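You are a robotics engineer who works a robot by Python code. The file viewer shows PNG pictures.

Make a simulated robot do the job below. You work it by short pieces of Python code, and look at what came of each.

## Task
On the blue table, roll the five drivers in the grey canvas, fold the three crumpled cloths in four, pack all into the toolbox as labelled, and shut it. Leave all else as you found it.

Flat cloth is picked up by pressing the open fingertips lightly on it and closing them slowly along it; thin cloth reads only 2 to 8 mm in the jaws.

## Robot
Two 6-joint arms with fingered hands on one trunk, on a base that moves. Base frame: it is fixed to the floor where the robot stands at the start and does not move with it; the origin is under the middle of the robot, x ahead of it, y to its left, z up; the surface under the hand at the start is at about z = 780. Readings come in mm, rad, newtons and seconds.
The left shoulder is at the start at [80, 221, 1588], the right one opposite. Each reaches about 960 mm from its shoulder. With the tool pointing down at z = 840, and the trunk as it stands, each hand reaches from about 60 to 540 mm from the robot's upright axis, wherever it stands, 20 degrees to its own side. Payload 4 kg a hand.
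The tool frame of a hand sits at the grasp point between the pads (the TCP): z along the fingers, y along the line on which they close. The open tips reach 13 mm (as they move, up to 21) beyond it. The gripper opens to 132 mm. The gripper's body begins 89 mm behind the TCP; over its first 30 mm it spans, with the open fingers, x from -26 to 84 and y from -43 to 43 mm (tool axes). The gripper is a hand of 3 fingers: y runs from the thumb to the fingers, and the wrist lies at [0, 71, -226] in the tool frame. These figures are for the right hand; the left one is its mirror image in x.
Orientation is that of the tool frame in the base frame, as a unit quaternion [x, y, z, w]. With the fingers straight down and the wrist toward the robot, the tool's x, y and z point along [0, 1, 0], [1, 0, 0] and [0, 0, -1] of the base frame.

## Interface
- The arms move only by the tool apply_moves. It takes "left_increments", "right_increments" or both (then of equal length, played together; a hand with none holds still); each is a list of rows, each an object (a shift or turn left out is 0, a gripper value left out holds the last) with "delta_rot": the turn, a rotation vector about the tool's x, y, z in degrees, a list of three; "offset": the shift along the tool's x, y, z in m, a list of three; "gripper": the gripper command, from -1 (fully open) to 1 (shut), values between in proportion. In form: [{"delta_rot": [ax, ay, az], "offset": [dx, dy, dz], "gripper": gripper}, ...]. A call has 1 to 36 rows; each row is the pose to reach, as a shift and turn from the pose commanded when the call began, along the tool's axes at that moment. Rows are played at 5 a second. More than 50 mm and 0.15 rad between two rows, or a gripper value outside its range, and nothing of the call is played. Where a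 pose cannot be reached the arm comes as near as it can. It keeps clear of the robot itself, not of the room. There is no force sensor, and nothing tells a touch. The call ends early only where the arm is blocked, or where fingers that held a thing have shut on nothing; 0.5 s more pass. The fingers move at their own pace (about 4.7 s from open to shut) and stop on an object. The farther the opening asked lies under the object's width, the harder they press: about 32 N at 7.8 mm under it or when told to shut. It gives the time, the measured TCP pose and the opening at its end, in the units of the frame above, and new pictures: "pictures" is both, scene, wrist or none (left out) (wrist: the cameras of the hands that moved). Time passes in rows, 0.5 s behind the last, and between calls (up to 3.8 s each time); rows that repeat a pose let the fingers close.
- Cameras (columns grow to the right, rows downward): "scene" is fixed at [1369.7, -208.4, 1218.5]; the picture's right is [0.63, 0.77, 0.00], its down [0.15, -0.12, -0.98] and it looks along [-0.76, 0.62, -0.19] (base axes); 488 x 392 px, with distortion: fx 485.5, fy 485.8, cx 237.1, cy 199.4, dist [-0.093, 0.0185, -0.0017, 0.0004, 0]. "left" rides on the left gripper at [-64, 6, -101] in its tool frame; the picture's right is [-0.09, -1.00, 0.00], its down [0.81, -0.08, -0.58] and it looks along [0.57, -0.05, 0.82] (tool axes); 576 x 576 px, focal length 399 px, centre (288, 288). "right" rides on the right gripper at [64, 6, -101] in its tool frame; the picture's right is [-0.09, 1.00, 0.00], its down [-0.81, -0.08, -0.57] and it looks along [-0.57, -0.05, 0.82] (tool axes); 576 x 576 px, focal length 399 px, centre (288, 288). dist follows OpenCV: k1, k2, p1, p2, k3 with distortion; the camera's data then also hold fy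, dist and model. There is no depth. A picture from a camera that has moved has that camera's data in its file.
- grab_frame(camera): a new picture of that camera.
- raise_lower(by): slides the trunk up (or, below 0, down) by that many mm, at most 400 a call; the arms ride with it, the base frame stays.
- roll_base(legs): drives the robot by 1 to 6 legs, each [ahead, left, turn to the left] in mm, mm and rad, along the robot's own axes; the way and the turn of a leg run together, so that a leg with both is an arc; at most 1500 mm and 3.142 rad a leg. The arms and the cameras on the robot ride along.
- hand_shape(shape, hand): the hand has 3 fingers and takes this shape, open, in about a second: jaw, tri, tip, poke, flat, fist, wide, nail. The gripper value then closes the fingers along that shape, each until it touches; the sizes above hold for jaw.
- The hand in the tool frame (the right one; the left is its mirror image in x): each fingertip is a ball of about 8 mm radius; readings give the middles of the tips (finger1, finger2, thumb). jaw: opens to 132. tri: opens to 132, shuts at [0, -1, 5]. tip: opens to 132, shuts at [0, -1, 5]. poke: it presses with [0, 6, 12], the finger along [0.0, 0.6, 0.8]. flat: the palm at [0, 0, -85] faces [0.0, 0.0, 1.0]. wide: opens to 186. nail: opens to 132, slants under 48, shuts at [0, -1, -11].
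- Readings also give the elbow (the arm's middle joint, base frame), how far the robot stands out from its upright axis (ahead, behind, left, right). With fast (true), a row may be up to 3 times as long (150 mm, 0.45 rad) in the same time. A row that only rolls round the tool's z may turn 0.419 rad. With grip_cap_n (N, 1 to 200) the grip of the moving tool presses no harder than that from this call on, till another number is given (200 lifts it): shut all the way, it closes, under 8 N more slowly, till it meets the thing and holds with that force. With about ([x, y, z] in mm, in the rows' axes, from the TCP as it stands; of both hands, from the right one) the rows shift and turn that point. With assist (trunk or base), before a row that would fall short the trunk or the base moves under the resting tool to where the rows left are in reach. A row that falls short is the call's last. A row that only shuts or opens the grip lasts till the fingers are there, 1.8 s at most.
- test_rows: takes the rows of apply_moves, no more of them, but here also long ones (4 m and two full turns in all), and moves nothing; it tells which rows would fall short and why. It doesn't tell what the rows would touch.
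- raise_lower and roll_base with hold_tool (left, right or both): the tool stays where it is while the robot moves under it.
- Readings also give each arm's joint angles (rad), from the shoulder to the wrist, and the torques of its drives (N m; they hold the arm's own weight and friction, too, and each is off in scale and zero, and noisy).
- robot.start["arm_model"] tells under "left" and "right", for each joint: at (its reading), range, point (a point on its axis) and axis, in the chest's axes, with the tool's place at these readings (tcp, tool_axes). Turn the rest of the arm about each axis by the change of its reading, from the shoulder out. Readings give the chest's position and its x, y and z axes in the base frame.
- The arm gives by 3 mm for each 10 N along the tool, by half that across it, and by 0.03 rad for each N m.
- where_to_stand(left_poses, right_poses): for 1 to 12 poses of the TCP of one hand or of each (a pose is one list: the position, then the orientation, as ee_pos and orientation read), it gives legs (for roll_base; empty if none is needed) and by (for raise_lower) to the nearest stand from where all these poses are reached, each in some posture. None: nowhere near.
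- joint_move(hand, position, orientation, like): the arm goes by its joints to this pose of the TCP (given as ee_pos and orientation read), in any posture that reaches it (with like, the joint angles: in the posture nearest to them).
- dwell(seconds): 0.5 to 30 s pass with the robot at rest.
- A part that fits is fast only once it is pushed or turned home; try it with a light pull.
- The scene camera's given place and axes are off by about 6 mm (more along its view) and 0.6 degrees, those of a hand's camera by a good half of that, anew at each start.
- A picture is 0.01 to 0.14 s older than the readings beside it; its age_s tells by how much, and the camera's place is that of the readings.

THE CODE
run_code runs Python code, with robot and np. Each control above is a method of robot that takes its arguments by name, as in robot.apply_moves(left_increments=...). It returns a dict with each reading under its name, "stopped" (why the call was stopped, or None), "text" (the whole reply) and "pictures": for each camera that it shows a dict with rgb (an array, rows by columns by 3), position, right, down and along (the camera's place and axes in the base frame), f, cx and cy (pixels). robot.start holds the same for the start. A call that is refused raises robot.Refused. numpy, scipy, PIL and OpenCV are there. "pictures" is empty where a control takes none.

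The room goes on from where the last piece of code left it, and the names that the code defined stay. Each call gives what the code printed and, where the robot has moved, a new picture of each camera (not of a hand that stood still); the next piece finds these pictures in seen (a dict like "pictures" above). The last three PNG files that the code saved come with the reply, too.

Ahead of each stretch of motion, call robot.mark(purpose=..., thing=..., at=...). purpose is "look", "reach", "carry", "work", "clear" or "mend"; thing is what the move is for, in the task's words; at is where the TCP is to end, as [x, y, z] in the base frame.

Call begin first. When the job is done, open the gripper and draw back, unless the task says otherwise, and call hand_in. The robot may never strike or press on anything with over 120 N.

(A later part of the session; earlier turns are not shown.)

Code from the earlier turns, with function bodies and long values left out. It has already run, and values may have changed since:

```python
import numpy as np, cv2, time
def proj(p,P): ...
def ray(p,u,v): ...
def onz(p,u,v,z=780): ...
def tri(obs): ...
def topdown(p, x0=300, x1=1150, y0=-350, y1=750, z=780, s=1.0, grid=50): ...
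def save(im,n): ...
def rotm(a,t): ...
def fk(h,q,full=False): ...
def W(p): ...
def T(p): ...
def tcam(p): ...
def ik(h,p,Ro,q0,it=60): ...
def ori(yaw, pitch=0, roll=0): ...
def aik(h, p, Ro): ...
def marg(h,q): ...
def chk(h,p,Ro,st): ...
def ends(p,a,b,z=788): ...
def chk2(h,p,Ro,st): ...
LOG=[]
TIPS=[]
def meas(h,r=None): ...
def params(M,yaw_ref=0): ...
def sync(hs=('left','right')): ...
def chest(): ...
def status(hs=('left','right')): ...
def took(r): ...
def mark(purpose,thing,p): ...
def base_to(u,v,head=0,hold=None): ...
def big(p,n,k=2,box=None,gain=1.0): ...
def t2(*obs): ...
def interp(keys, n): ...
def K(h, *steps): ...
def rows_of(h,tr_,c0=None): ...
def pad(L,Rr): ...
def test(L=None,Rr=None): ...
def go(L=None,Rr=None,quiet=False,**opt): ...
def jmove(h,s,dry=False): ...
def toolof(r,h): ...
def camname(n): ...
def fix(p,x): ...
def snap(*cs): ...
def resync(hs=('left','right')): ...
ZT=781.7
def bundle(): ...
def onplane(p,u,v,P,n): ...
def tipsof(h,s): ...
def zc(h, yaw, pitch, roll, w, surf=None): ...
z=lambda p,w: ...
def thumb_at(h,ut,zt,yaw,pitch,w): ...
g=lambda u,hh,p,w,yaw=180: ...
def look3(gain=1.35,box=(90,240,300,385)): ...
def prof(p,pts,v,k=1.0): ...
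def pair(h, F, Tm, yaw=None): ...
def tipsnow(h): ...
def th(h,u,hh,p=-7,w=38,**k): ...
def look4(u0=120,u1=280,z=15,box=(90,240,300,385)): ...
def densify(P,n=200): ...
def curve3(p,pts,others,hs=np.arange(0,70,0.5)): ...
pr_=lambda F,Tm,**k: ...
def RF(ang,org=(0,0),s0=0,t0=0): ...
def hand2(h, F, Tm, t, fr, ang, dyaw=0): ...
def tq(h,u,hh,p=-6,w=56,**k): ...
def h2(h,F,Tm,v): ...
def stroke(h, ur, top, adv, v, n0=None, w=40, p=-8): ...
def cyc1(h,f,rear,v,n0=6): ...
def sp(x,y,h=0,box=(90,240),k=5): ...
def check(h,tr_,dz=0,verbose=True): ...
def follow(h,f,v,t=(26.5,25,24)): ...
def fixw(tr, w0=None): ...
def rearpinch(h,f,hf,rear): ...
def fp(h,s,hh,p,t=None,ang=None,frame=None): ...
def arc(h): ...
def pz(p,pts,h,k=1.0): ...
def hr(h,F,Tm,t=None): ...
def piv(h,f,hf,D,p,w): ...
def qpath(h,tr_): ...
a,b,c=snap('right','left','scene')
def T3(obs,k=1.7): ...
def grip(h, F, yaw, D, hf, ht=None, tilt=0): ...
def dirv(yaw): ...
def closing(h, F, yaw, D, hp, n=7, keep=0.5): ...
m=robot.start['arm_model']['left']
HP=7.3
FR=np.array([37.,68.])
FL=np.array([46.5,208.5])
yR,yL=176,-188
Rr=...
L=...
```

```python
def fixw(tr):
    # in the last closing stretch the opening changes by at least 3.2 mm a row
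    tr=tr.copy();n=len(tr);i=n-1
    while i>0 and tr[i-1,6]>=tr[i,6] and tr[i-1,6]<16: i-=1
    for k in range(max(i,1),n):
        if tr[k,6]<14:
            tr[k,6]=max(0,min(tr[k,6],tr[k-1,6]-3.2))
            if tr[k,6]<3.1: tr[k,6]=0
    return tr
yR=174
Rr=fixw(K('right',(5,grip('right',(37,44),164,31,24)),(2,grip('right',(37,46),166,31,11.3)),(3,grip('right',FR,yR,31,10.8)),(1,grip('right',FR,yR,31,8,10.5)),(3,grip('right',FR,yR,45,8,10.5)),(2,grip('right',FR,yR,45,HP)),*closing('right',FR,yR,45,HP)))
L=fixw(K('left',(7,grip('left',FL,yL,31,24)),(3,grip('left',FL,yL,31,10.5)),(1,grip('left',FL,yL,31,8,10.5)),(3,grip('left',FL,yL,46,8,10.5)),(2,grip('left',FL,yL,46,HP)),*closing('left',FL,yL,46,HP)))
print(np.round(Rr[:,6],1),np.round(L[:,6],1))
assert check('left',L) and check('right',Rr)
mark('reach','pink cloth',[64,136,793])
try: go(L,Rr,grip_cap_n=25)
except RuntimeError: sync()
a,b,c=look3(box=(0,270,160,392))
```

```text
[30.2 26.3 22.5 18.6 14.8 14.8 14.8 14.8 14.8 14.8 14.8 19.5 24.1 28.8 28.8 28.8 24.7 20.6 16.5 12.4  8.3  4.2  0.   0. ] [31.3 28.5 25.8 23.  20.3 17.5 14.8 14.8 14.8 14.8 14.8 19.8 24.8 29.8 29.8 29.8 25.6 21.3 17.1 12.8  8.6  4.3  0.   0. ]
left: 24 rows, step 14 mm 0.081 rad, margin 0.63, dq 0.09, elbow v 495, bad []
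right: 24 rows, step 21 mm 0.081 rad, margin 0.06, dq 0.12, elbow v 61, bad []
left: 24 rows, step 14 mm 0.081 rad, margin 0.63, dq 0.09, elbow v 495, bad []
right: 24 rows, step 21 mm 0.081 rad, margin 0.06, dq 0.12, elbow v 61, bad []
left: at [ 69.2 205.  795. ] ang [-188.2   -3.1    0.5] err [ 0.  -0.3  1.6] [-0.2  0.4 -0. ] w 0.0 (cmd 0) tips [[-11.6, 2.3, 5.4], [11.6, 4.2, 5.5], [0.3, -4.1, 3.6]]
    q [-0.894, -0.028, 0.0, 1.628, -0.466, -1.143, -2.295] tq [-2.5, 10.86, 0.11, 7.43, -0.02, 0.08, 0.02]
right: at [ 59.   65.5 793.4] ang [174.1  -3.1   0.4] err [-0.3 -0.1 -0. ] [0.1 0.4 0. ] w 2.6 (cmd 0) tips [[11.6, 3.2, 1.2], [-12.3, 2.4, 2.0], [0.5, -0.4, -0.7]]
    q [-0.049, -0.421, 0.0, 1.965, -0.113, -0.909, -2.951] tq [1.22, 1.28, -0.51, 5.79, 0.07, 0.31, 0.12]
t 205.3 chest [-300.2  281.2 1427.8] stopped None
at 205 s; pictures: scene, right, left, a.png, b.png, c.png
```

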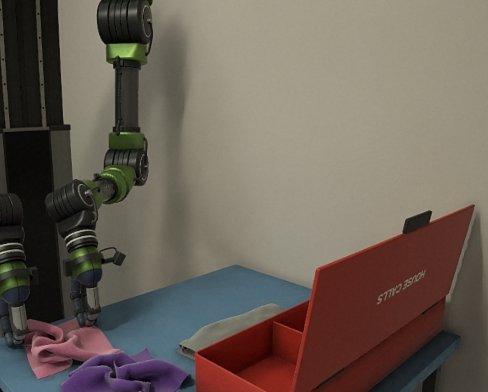

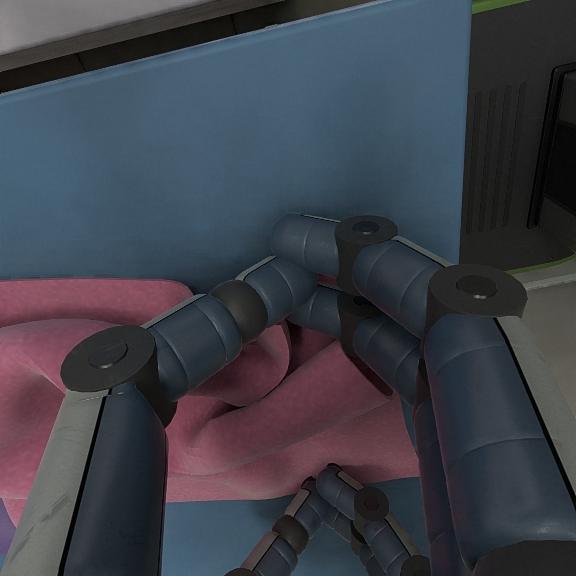

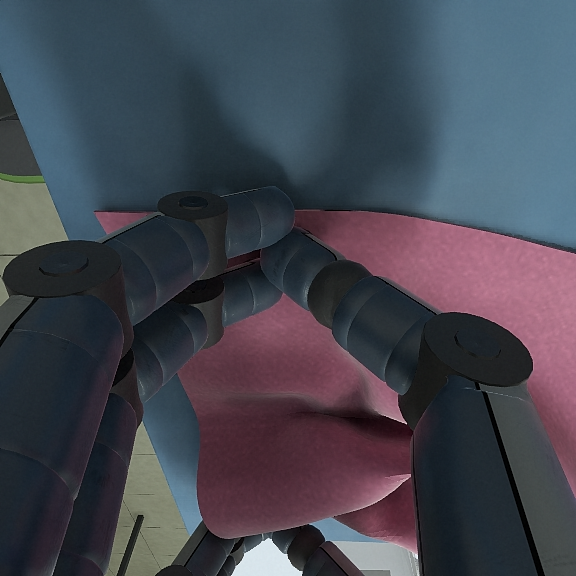

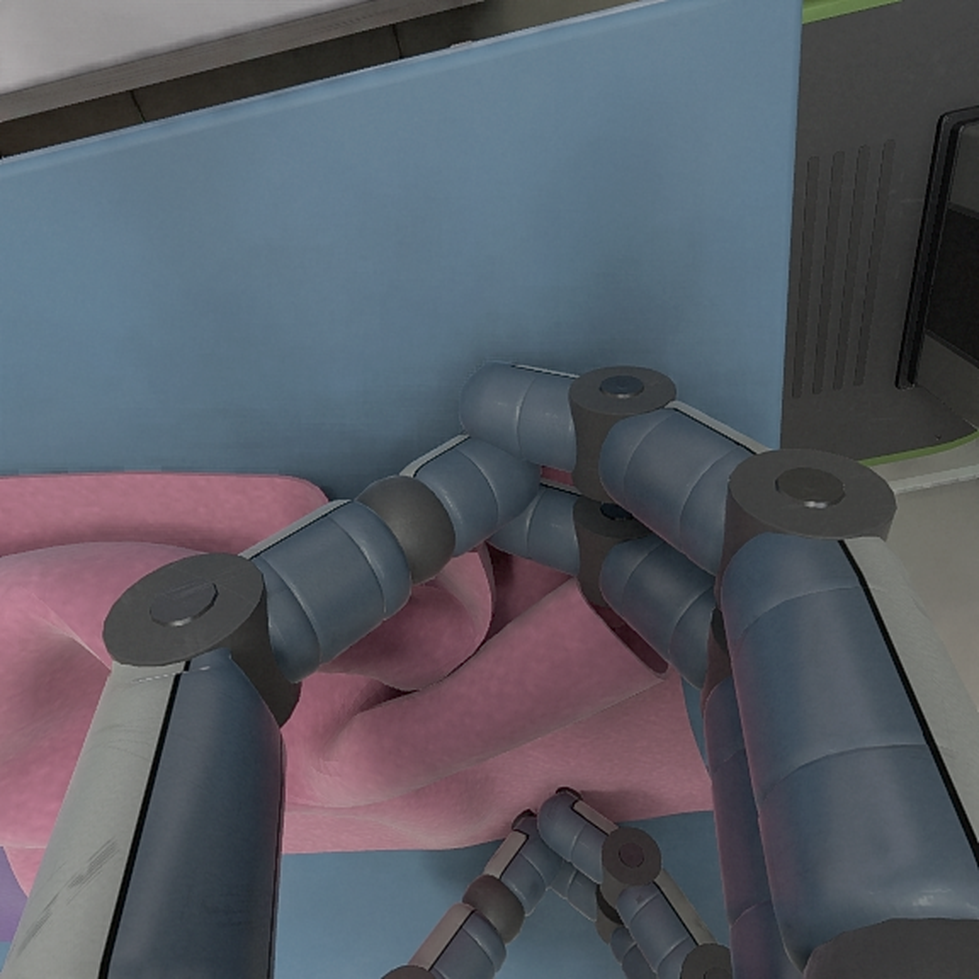

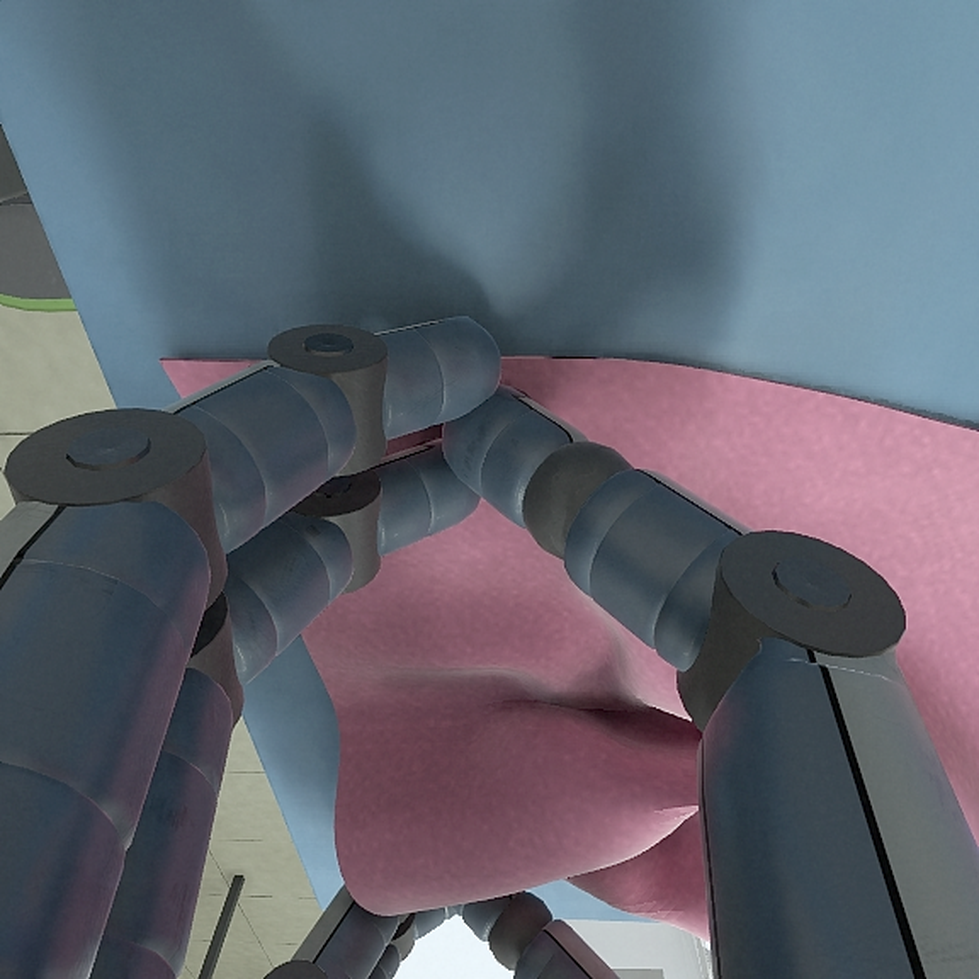

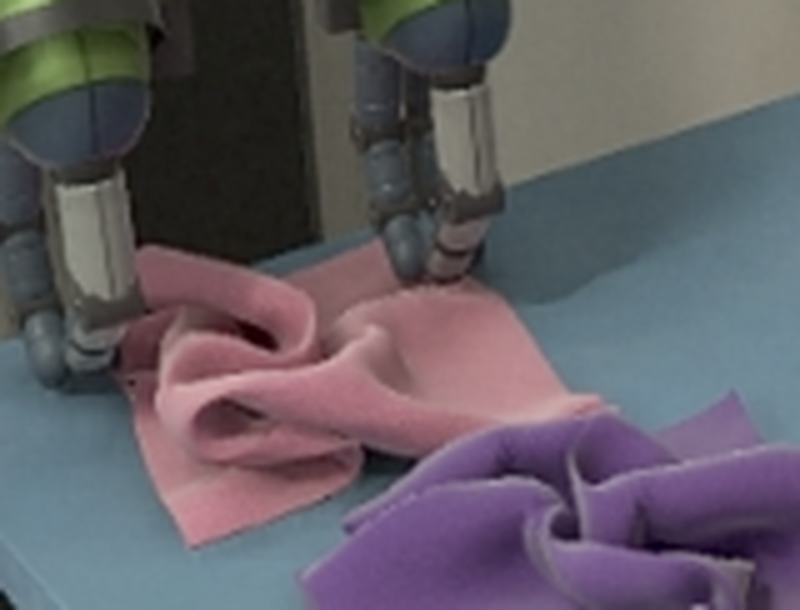

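```python
print('A',pz(b,[(161,358),(500,357),(620,359),(750,376),(975,428),(302,636)],1,1.7))
print('right side',pz(a,[(3,476),(290,476),(325,495),(556,475)],1,1.7))
for h in ('left','right'): print(h,np.round(tipsnow(h),1).tolist())
big(a,'a.png',5,(200,190,410,410),gain=1.6)
big(b,'b.png',5,(170,160,380,340),gain=1.6)
for r in LOG:
    if r['t']<110: print(r['t'],np.round(T(r['left_ee_pos']),1),r['left_gripper_width'],np.round(T(r['right_ee_pos']),1),r['right_gripper_width'])
```

```text
A [[13.0, 217.0], [74.0, 216.0], [94.0, 215.0], [117.0, 211.0], [157.0, 200.0], [24.0, 146.0]]
right side [[153.0, 51.0], [100.0, 64.0], [95.0, 70.0], [48.0, 77.0]]
left [[68.3, 216.9, 8.0], [63.1, 194.2, 8.0], [73.0, 204.2, 9.5]]
right [[54.6, 54.3, 10.7], [57.8, 78.0, 9.9], [59.4, 65.0, 12.4]]
2.6 [ 457.6  549.4 1057.2] 131.9 [ 380.8  380.5 1176.7] 131.9
6.8 [ 457.4  548.8 1056.8] 131.9 [ 189.9  212.9 1021.9] 131.9
11.2 [ 290.5  546.4 1026.6] 44.0 [ 189.9  212.8 1021.9] 39.4
13.8 [290.2 546.6 866.6] 44.0 [189.8 212.6 863. ] 39.4
15.8 [304.3 543.3 799.8] 28.7 [176.  220.4 800.5] 24.5
17.0 [304.  543.2 800.3] 8.3 [175.8 218.4 800.6] 5.8
18.6 [304.  543.8 840.8] 0.0 [176.7 221.  834.9] 0.0
24.0 [303.6 545.  794.9] 26.2 [175.8 219.  794.6] 24.7
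24.5 [303.5 544.6 794.5] 26.7 [175.9 218.7 794.4] 24.8
26.0 [303.8 544.8 794.7] 12.2 [175.7 217.  794.8] 12.9
30.4 [290.3 560.7 834.5] 12.2 [257.6 426.9 812.1] 12.9
31.6 [290.4 560.6 834.5] 12.2 [257.  426.8 797. ] 13.4
32.7 [290.4 560.6 834.5] 12.2 [256.9 426.7 797.1] 25.7
37.1 [246.6 320.6 817.8] 12.2 [199.9  32.5 834.8] 27.0
39.4 [246.2 320.8 798. ] 25.2 [206.1  29.6 794.6] 15.5
42.7 [348.2 532.8 826.5] 12.9 [214.9 190.8 868.1] 15.1
45.7 [341.  531.  802.7] 20.2 [214.9 190.4 868. ] 15.1
48.4 [338.1 531.8 812.2] 22.1 [215.3 190.6 867.9] 15.3
51.8 [339.5 531.9 796. ] 9.0 [215.1 190.6 868.1] 15.3
55.5 [299.9 575.1 835.4] 9.9 [234.1 449.3 820. ] 15.5
57.7 [300.  575.2 835.3] 9.9 [235.9 449.3 806.8] 22.1
60.5 [300.  574.9 835.3] 9.9 [337.9 308.9 820.2] 23.1
63.0 [300.2 575.  835.1] 9.7 [326.2 312.5 811.8] 21.2
65.3 [300.  575.  835.3] 9.7 [324.9 309.1 810.7] 23.5
67.4 [299.9 575.  835.4] 9.7 [312.3 318.4 822.2] 131.1
70.4 [300.  575.  835.3] 9.7 [313.8 325.  818.9] 130.2
72.2 [299.8 574.9 835.5] 9.7 [305.8 324.7 812.4] 131.6
75.5 [300.1 575.  835.3] 9.7 [314.1 324.6 818.4] 130.7
81.9 [299.9 575.  835.4] 9.7 [332.5 311.8 797.4] 26.9
83.9 [300.  575.  835.3] 9.7 [338.1 312.4 795.2] 11.1
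85.3 [299.7 574.9 835.5] 9.7 [333.3 311.6 814.7] 10.9
88.0 [299.9 574.9 835.4] 9.9 [223.1 317.1 807.2] 10.9
89.2 [299.9 574.9 835.4] 9.9 [222.9 317.3 806. ] 19.6
92.7 [236.6 350.6 822. ] 9.9 [289.6 214.5 862.4] 27.9
94.5 [237.8 350.1 809.2] 19.4 [289.6 214.5 862.4] 27.9
96.8 [316.8 445.4 834.7] 35.4 [289.7 214.8 862.4] 27.9
99.0 [304.3 448.8 795.9] 34.2 [303.3 313.  795.4] 31.3
102.1 [286.2 448.9 794.7] 10.9 [285.1 313.  794. ] 7.5
105.7 [229.5 448.7 818.3] 9.7 [230.5 313.5 817.6] 7.5
108.5 [229.6 448.8 818.1] 9.7 [234.1 313.8 826. ] 54.1
at 205 s; pictures: a.png, b.png
```

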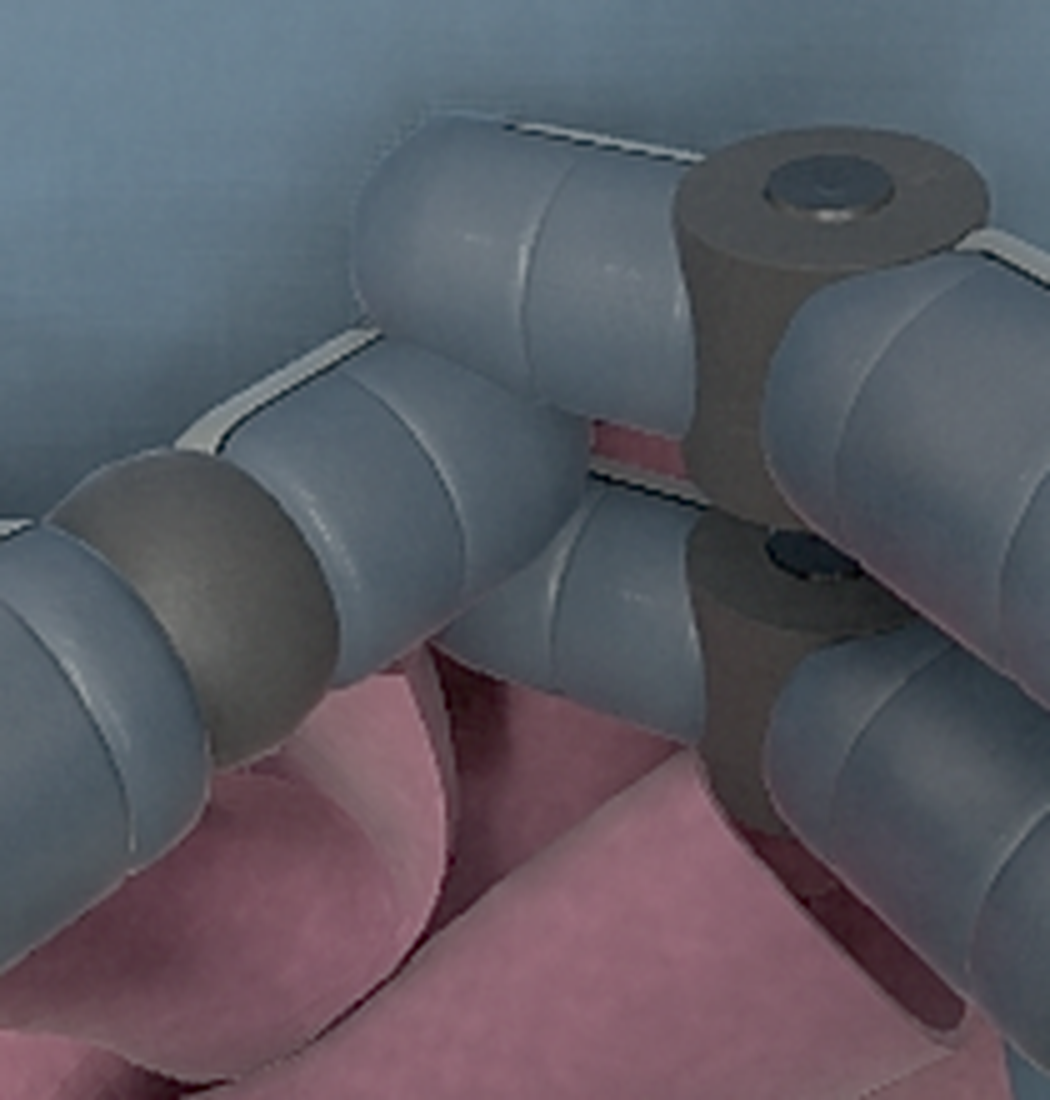

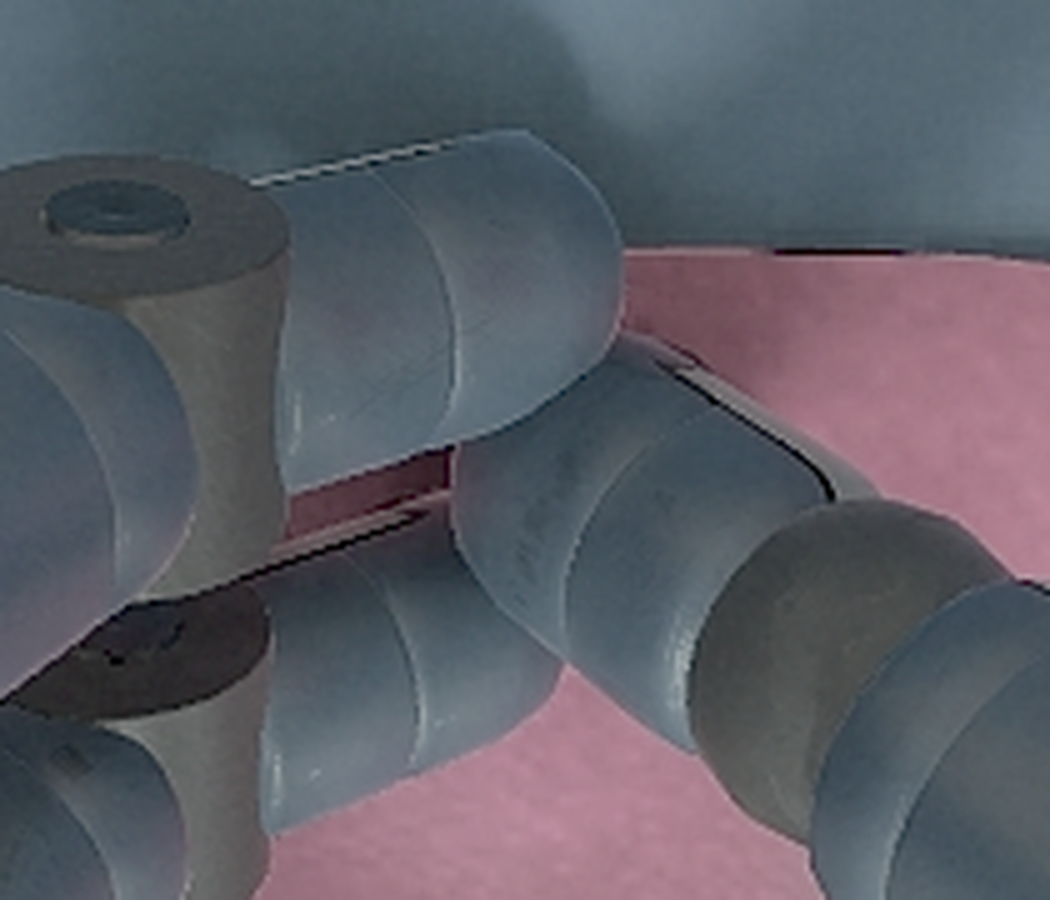

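```python
for h in ('left','right'):
    d=np.array([[t[2],t[3][:2,1].mean()-t[3][2,1],t[3][:2,2].mean(),t[3][2,2]] for t in TIPS if t[0]==h and t[1]=='jaw'])
    d=np.unique(d,axis=0)
    for lo,hi in((-1,5),(5,14),(14,22),(22,28),(28,40),(40,70),(70,140)):
        x=d[(d[:,0]>lo)&(d[:,0]<=hi)]
        if len(x): print(h,lo,hi,len(x),np.round(np.median(x,0),2),np.round(x.std(0),2))
```

```text
left -1 5 2 [0.  7.9 5.2 3.1] [0.  0.6 0.2 0.5]
left 5 14 13 [ 9.7 26.6  5.   4. ] [1.6 6.8 1.2 2. ]
left 14 22 6 [19.8 35.   5.   3.5] [1.9 2.8 0.6 1.1]
left 22 28 7 [24.5 40.9  4.8  3.9] [1.5 1.2 0.5 0.7]
left 28 40 8 [34.8 52.1  5.5  4.2] [3.5 4.  0.4 0.4]
left 40 70 4 [59.4 75.6  4.7  3.9] [7.3 7.  0.2 0.2]
left 70 140 1 [131.9 148.3   5.3   4. ] [0. 0. 0. 0.]
right -1 5 4 [0.  7.2 4.6 3.2] [1.1 2.8 1.7 2.4]
right 5 14 9 [10.9 24.8  4.4  2.4] [2.7 6.6 1.  1.7]
right 14 22 10 [19.1 31.3  4.3  3.2] [2.6 4.9 0.7 0.9]
right 22 28 12 [24.8 40.9  5.2  3.9] [1.7 2.9 0.3 0.5]
right 28 40 10 [38.  53.7  5.   3.8] [3.5 4.1 0.6 0.8]
right 40 70 4 [59.9 77.4  5.5  3.6] [4.6 4.3 0.4 0.1]
right 70 140 5 [131.1 148.4   5.1   3.5] [0.6 0.2 0.  0.2]
at 205 s; pictures: none, as the robot has not moved
```

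```python
def closing(h,F,yaw,D,hp,n=None,keep=0.5):
    n=n or int(round((D-16.2)/4.6))
    F2=np.array(F)-dirv(yaw)*(D-16.2)*keep;F1=np.array(F)-dirv(yaw)*(D-30)*keep
    n2=3
    e=grip(h,F1,yaw,30,hp,hp-0.3)
    return [(n-n2,e),(n2,dict(w=0,du=(keep-0.5)*13.8*-dirv(yaw)[0],dv=(keep-0.5)*13.8*-dirv(yaw)[1])),(1,dict(w=0))]
HP=6.4
FL=np.array([26.,200.]);yL=-182
L=fixw(K('left',(1,dict(dz=7,w=6)),(8,grip('left',FL,yL,66,14)),(2,grip('left',FL,yL,66,HP,HP-0.3)),(1,{}),*closing('left',FL,yL,66,HP)))
Rr=K('right',(2,dict(dz=-3.3)))
print(np.round(L,1))
assert check('left',L) and check('right',Rr)
mark('mend','pink cloth',[59,199,793])
try: go(L,Rr)
except RuntimeError: sync()
a,b,c=look3(box=(0,270,160,392))
```

```text
[[  69.2  205.3  800.4 -188.    -3.5    0.5    6. ]
 [  68.8  205.   800.4 -187.8   -3.4    0.5   11.5]
 [  67.6  204.3  800.4 -187.1   -3.1    0.4   17. ]
 [  65.9  203.3  800.4 -186.1   -2.7    0.3   22.4]
 [  63.9  202.1  800.4 -185.    -2.2    0.3   27.9]
 [  62.   200.9  800.3 -183.9   -1.7    0.2   33.4]
 [  60.3  199.9  800.3 -182.9   -1.3    0.1   38.8]
 [  59.1  199.1  800.2 -182.3   -1.     0.1   44.3]
 [  58.7  198.9  800.1 -182.    -0.9    0.    49.8]
 [  58.7  198.9  796.2 -182.    -1.     0.    49.8]
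 [  58.7  198.9  792.4 -182.    -1.1    0.    49.8]
 [  58.7  198.9  792.4 -182.    -1.1    0.    49.8]
 [  58.7  198.9  792.4 -182.    -1.2    0.    45.3]
 [  58.7  198.9  792.4 -182.    -1.3    0.    40.8]
 [  58.7  198.9  792.4 -182.    -1.6    0.1   36.3]
 [  58.7  198.9  792.4 -182.    -1.8    0.1   31.8]
 [  58.7  198.9  792.4 -182.    -2.1    0.1   27.3]
 [  58.8  198.9  792.4 -182.    -2.3    0.1   22.8]
 [  58.8  198.9  792.4 -182.    -2.4    0.1   18.3]
 [  58.8  198.9  792.4 -182.    -2.5    0.1   13.8]
 [  58.8  198.9  792.4 -182.    -2.5    0.1    9.2]
 [  58.8  198.9  792.4 -182.    -2.5    0.1    4.6]
 [  58.8  198.9  792.4 -182.    -2.5    0.1    0. ]
 [  58.8  198.9  792.4 -182.    -2.5    0.1    0. ]]
left: 24 rows, step 7 mm 0.021 rad, margin 0.69, dq 0.03, elbow v 479, bad []
right: 2 rows, step 2 mm 0.000 rad, margin 0.06, dq 0.00, elbow v 54, bad []
left: 24 rows, step 7 mm 0.021 rad, margin 0.69, dq 0.03, elbow v 479, bad []
right: 24 rows, step 2 mm 0.000 rad, margin 0.06, dq 0.00, elbow v 54, bad []
left: at [ 58.3 198.7 793.1] ang [-181.8   -2.3    0.1] err [-0.5 -0.1  0.7] [ 0.2  0.1 -0. ] w 11.1 (cmd 0) tips [[-12.3, 7.2, 1.4], [12.8, 8.0, 2.2], [0.2, -4.7, -0.8]]
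    q [-0.946, -0.023, 0.0, 1.616, -0.543, -1.206, -2.133] tq [-2.71, 11.61, 0.33, 8.58, -0.39, 0.02, 0.05]
right: at [ 59.5  65.7 791.4] ang [174.2  -3.2   0.5] err [0.2 0.  1.3] [0.2 0.3 0.1] w 1.4 (cmd 0) tips [[12.2, 2.0, 1.9], [-12.5, 2.3, 2.3], [0.5, -0.4, -0.7]]
    q [-0.047, -0.419, 0.0, 1.958, -0.112, -0.904, -2.951] tq [-0.03, 0.55, -0.61, 5.53, 0.05, 0.32, -0.15]
t 210.3 chest [-300.3  281.2 1427.7] stopped None
at 210 s; pictures: scene, left, a.png, b.png, c.png
```

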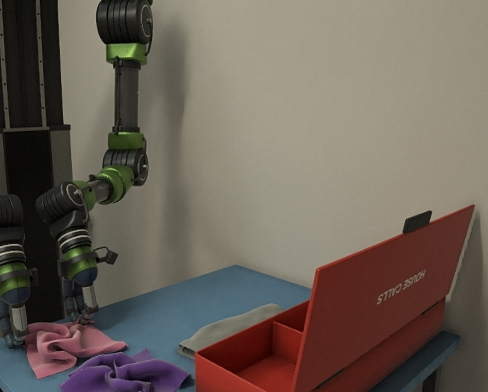

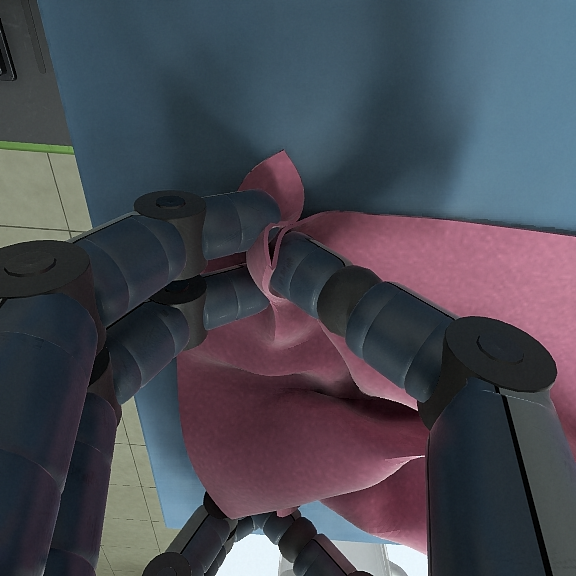

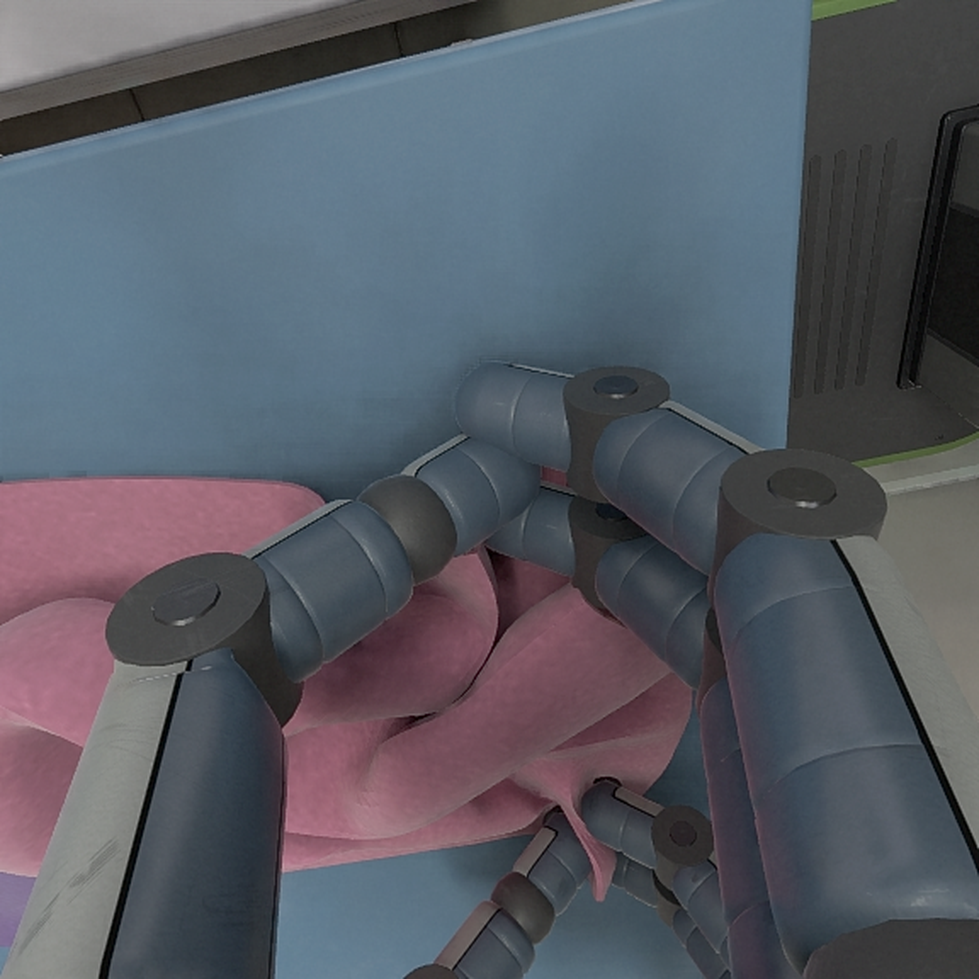

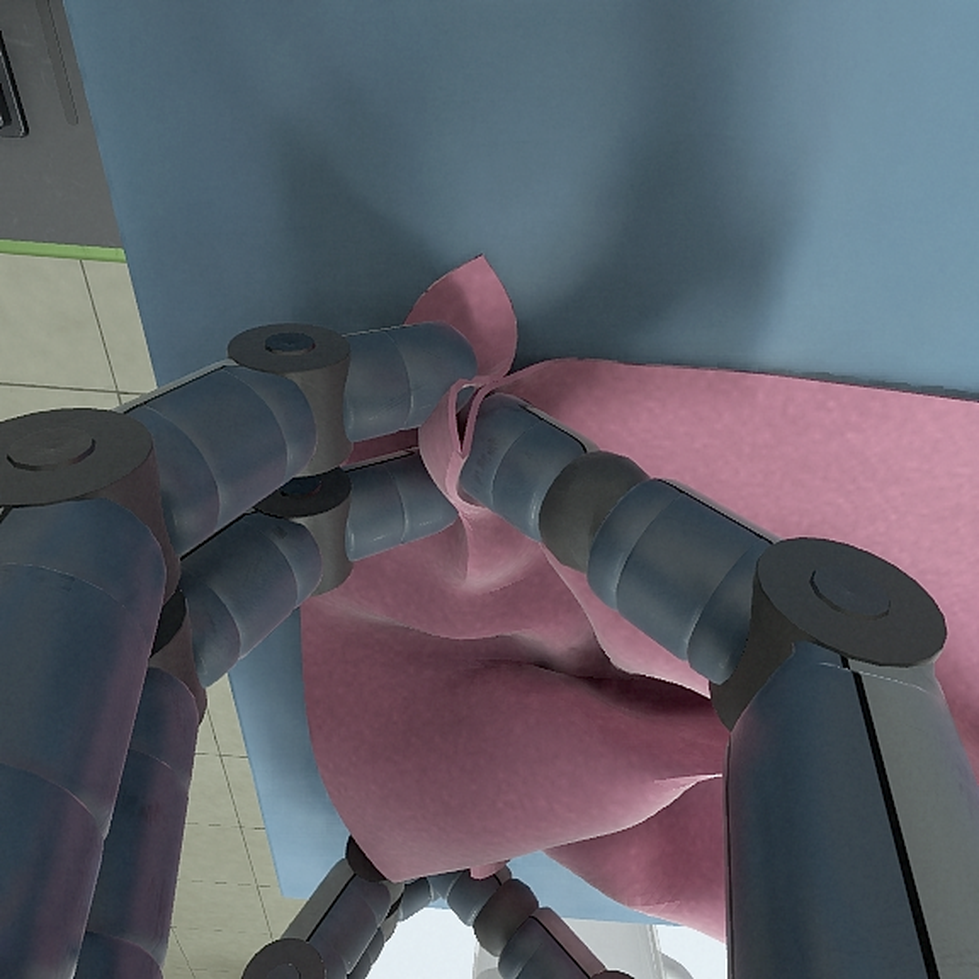

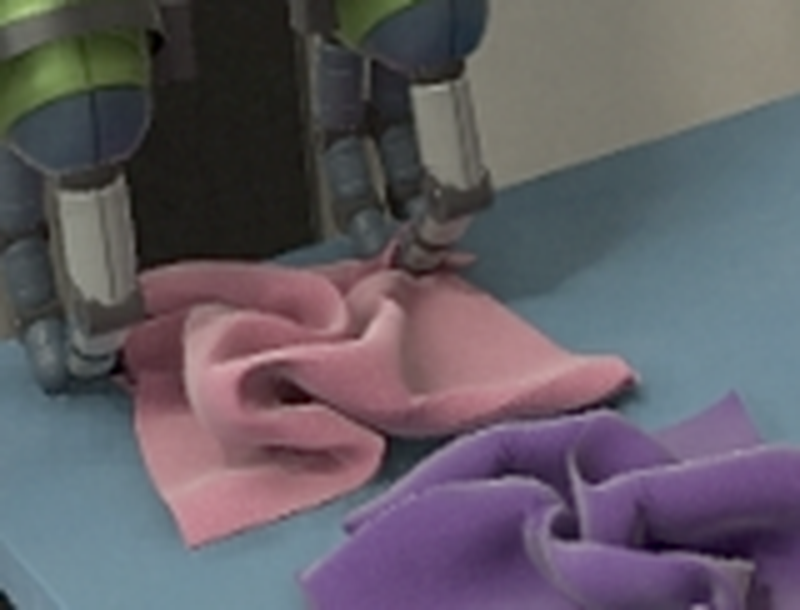

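```python
L=K('left',(6,dict(p=[60,276,812],pitch=0)),(5,{}))
Rr=K('right',(6,{}),(5,dict(p=[62,66,822],w=26,pitch=0)))
assert check('left',L) and check('right',Rr)
mark('work','pink cloth',[60,276,812])
try: go(L,Rr)
except RuntimeError: sync()
a,b,c=look3(box=(0,270,160,392))
```

```text
left: 11 rows, step 18 mm 0.010 rad, margin 0.73, dq 0.05, elbow v 526, bad []
right: 11 rows, step 9 mm 0.017 rad, margin 0.06, dq 0.03, elbow v 54, bad []
left: 11 rows, step 18 mm 0.010 rad, margin 0.73, dq 0.05, elbow v 526, bad []
right: 11 rows, step 9 mm 0.017 rad, margin 0.06, dq 0.03, elbow v 54, bad []
left: at [ 59.8 275.9 812.2] ang [-181.8    0.     0.2] err [-0.2 -0.1  0.2] [0.2 0.  0.1] w 9.4 (cmd 0) tips [[-11.9, 6.5, 3.3], [11.9, 7.1, 3.2], [-0.5, -4.5, 0.1]]
    q [-0.82, -0.199, 0.0, 1.838, -0.522, -1.159, -2.262] tq [-2.51, 8.81, 0.23, 9.78, -0.43, 0.27, 0.01]
right: at [ 61.9  65.8 822.1] ang [174.2  -0.2   0.4] err [-0.1 -0.2  0.1] [ 0.2 -0.2  0.1] w 24.7 (cmd 26) tips [[11.6, 19.7, 5.6], [-12.5, 21.3, 5.1], [-0.7, -22.5, 3.9]]
    q [-0.049, -0.454, 0.0, 2.059, -0.115, -0.92, -2.951] tq [0.16, 0.07, -0.27, 7.02, -0.03, 0.32, -0.07]
t 212.9 chest [-300.1  281.4 1427.7] stopped None
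at 213 s; pictures: scene, right, left, a.png, b.png, c.png
```

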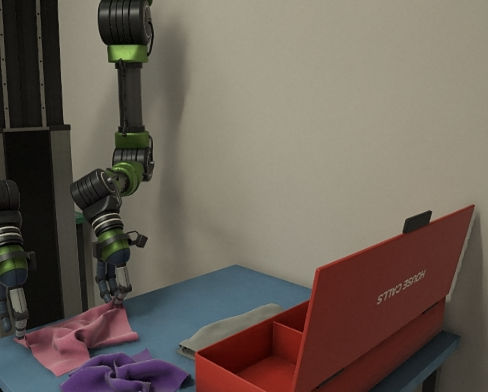

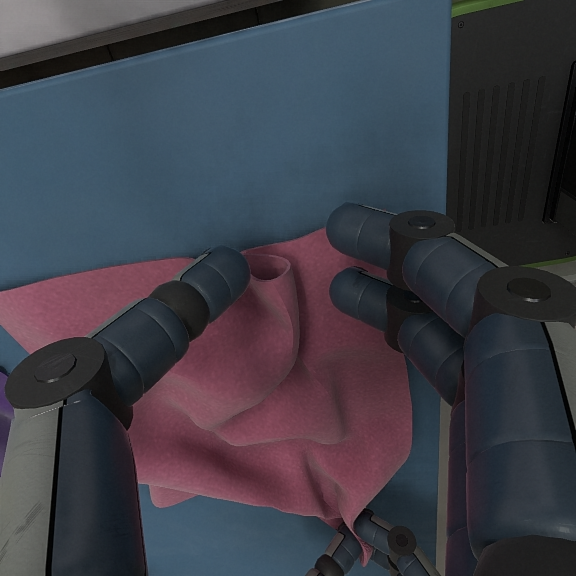

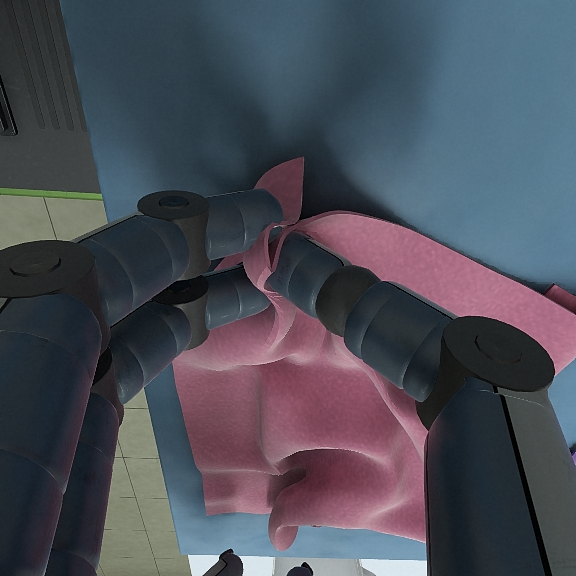

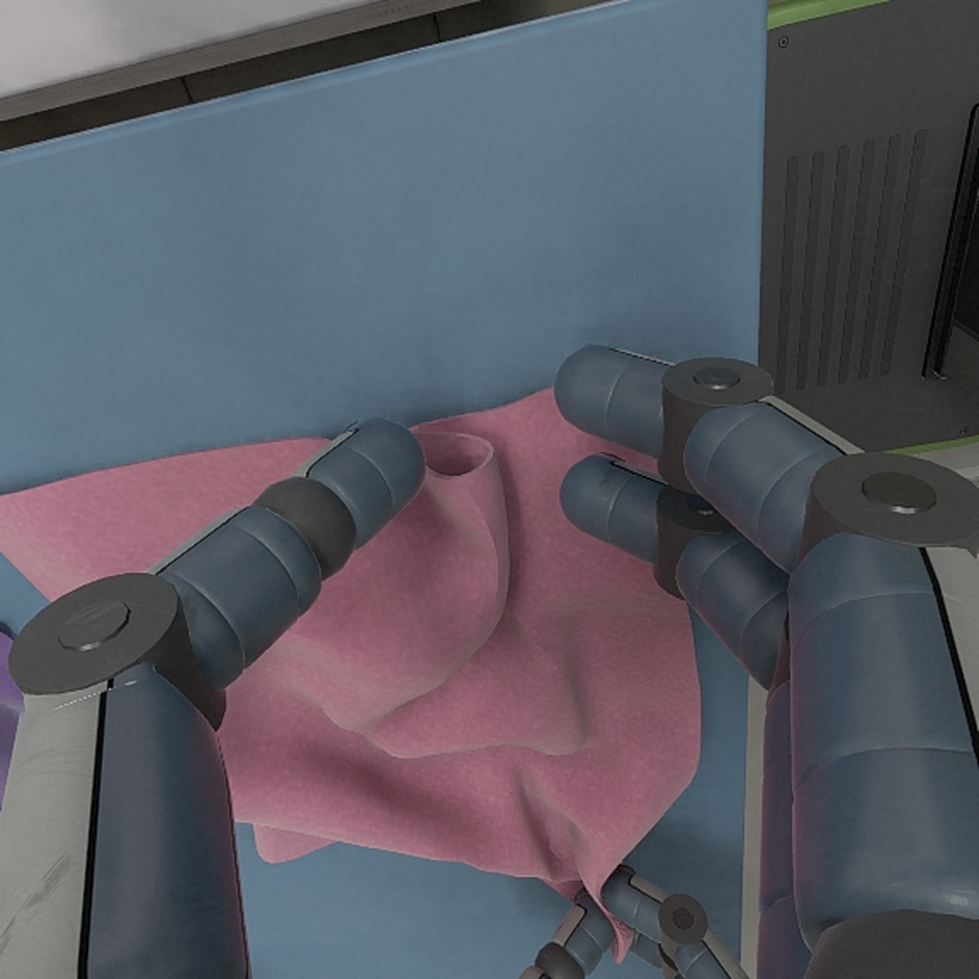

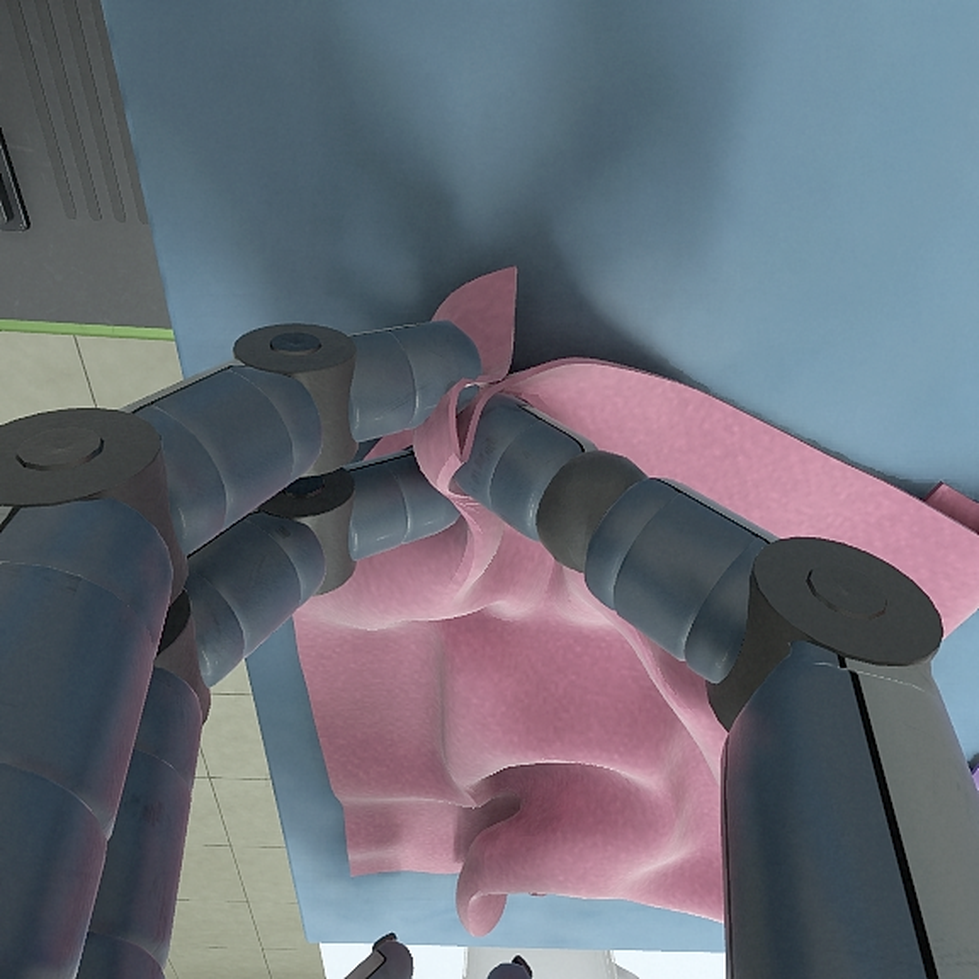

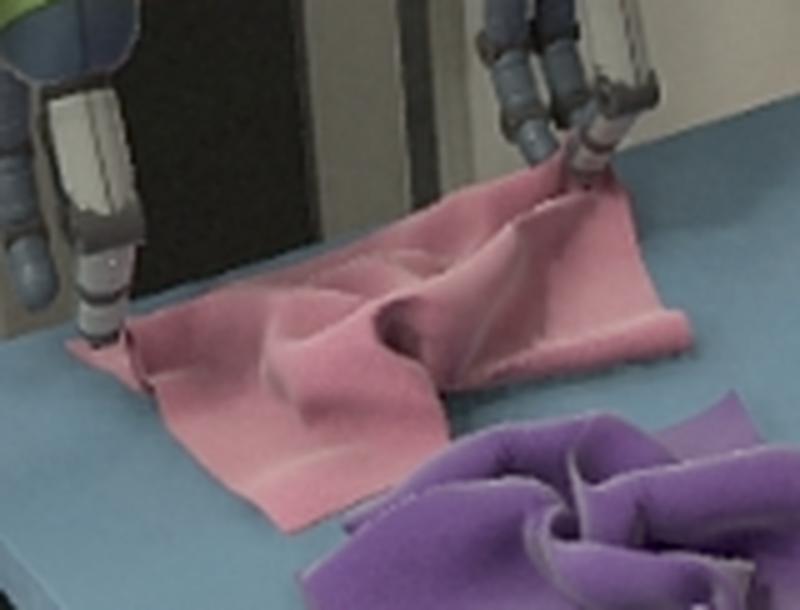

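```python
print('D',pz(b,[(351,877),(345,810),(300,630),(455,872)],1,1.7),pz(a,[(553,390),(480,412),(420,426),(330,438),(692,605),(700,760)],1,1.7),sp(66,341,1,(0,270)))
print('loop',T3([(a,460,477),(b,482,936)]),T3([(a,494,450),(b,458,905)]))
save(np.hstack([topdown(a,0,200,30,300,z=ZT+1,s=2.6,grid=20),topdown(b,0,200,30,300,z=ZT+1,s=2.6,grid=20)]),'c.png')
```

```text
D [[23.0, 67.0], [23.0, 112.0], [17.0, 199.0], [62.0, 73.0]] [[49.0, 72.0], [67.0, 75.0], [82.0, 76.0], [104.0, 74.0], [19.0, 150.0], [18.0, 230.0]] [20.0, 72.0, 1.0]
loop ([72.0, 76.7, 24.0], [0.3, 0.1]) ([64.0, 77.3, 14.7], [1.4, 0.9])
at 213 s; pictures: c.png
```

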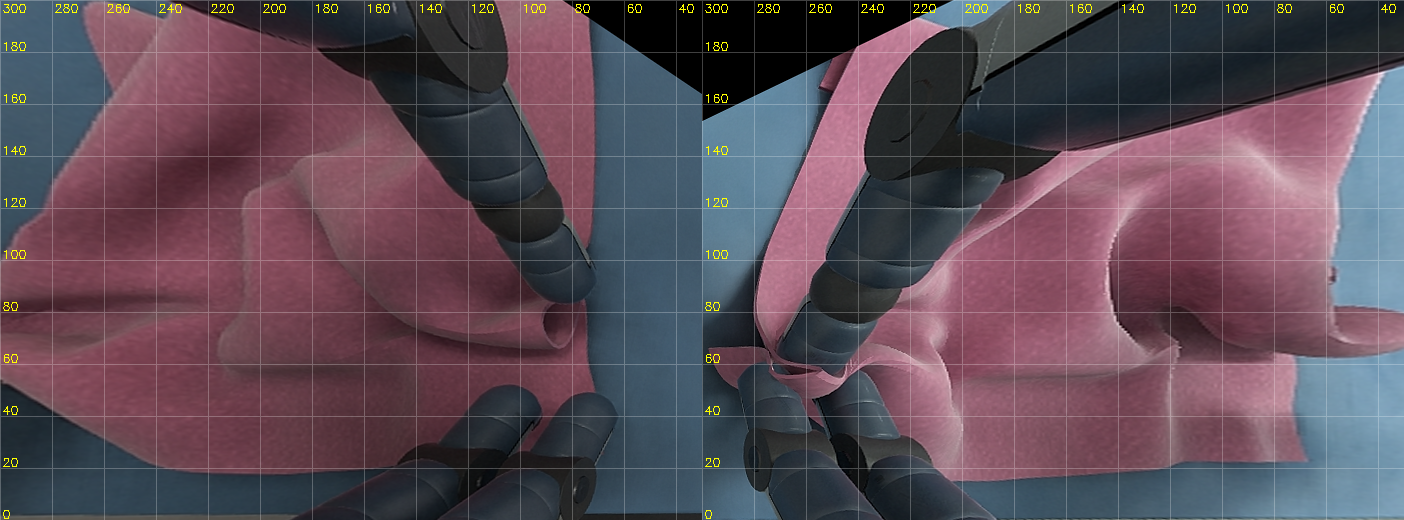

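```python
FR=np.array([31.,88.]);yR=180
Rr=K('right',(3,grip('right',(22,88),178,29,22)),(2,grip('right',(24,88),yR,29,11)),(2,grip('right',FR,yR,29,7.6,10.3)),(8,grip('right',FR,yR,68,7.6,10.0)))
assert check('right',Rr)
mark('reach','pink cloth',[64,88,795])
try: go(None,Rr)
except RuntimeError: sync()
a,b,c=look3(box=(0,270,160,392))
```

```text
right: 15 rows, step 16 mm 0.047 rad, margin 0.04, dq 0.07, elbow v 48, bad []
right: 15 rows, step 16 mm 0.047 rad, margin 0.04, dq 0.07, elbow v 48, bad []
right: at [ 64.3  88.  794.9] ang [180.    1.5   0.1] err [-0.1 -0.   0. ] [0.  0.3 0.1] w 42.8 (cmd 52) tips [[12.7, 28.9, 3.9], [-11.4, 28.6, 4.0], [0.1, -21.8, 0.5]]
    q [-0.129, -0.452, 0.0, 1.972, -0.117, -0.806, -2.962] tq [0.92, 0.74, -0.28, 6.87, 0.22, 0.3, -0.06]
t 216.5 chest [-300.1  281.4 1427.7] stopped None
at 217 s; pictures: scene, right, a.png, b.png, c.png
```

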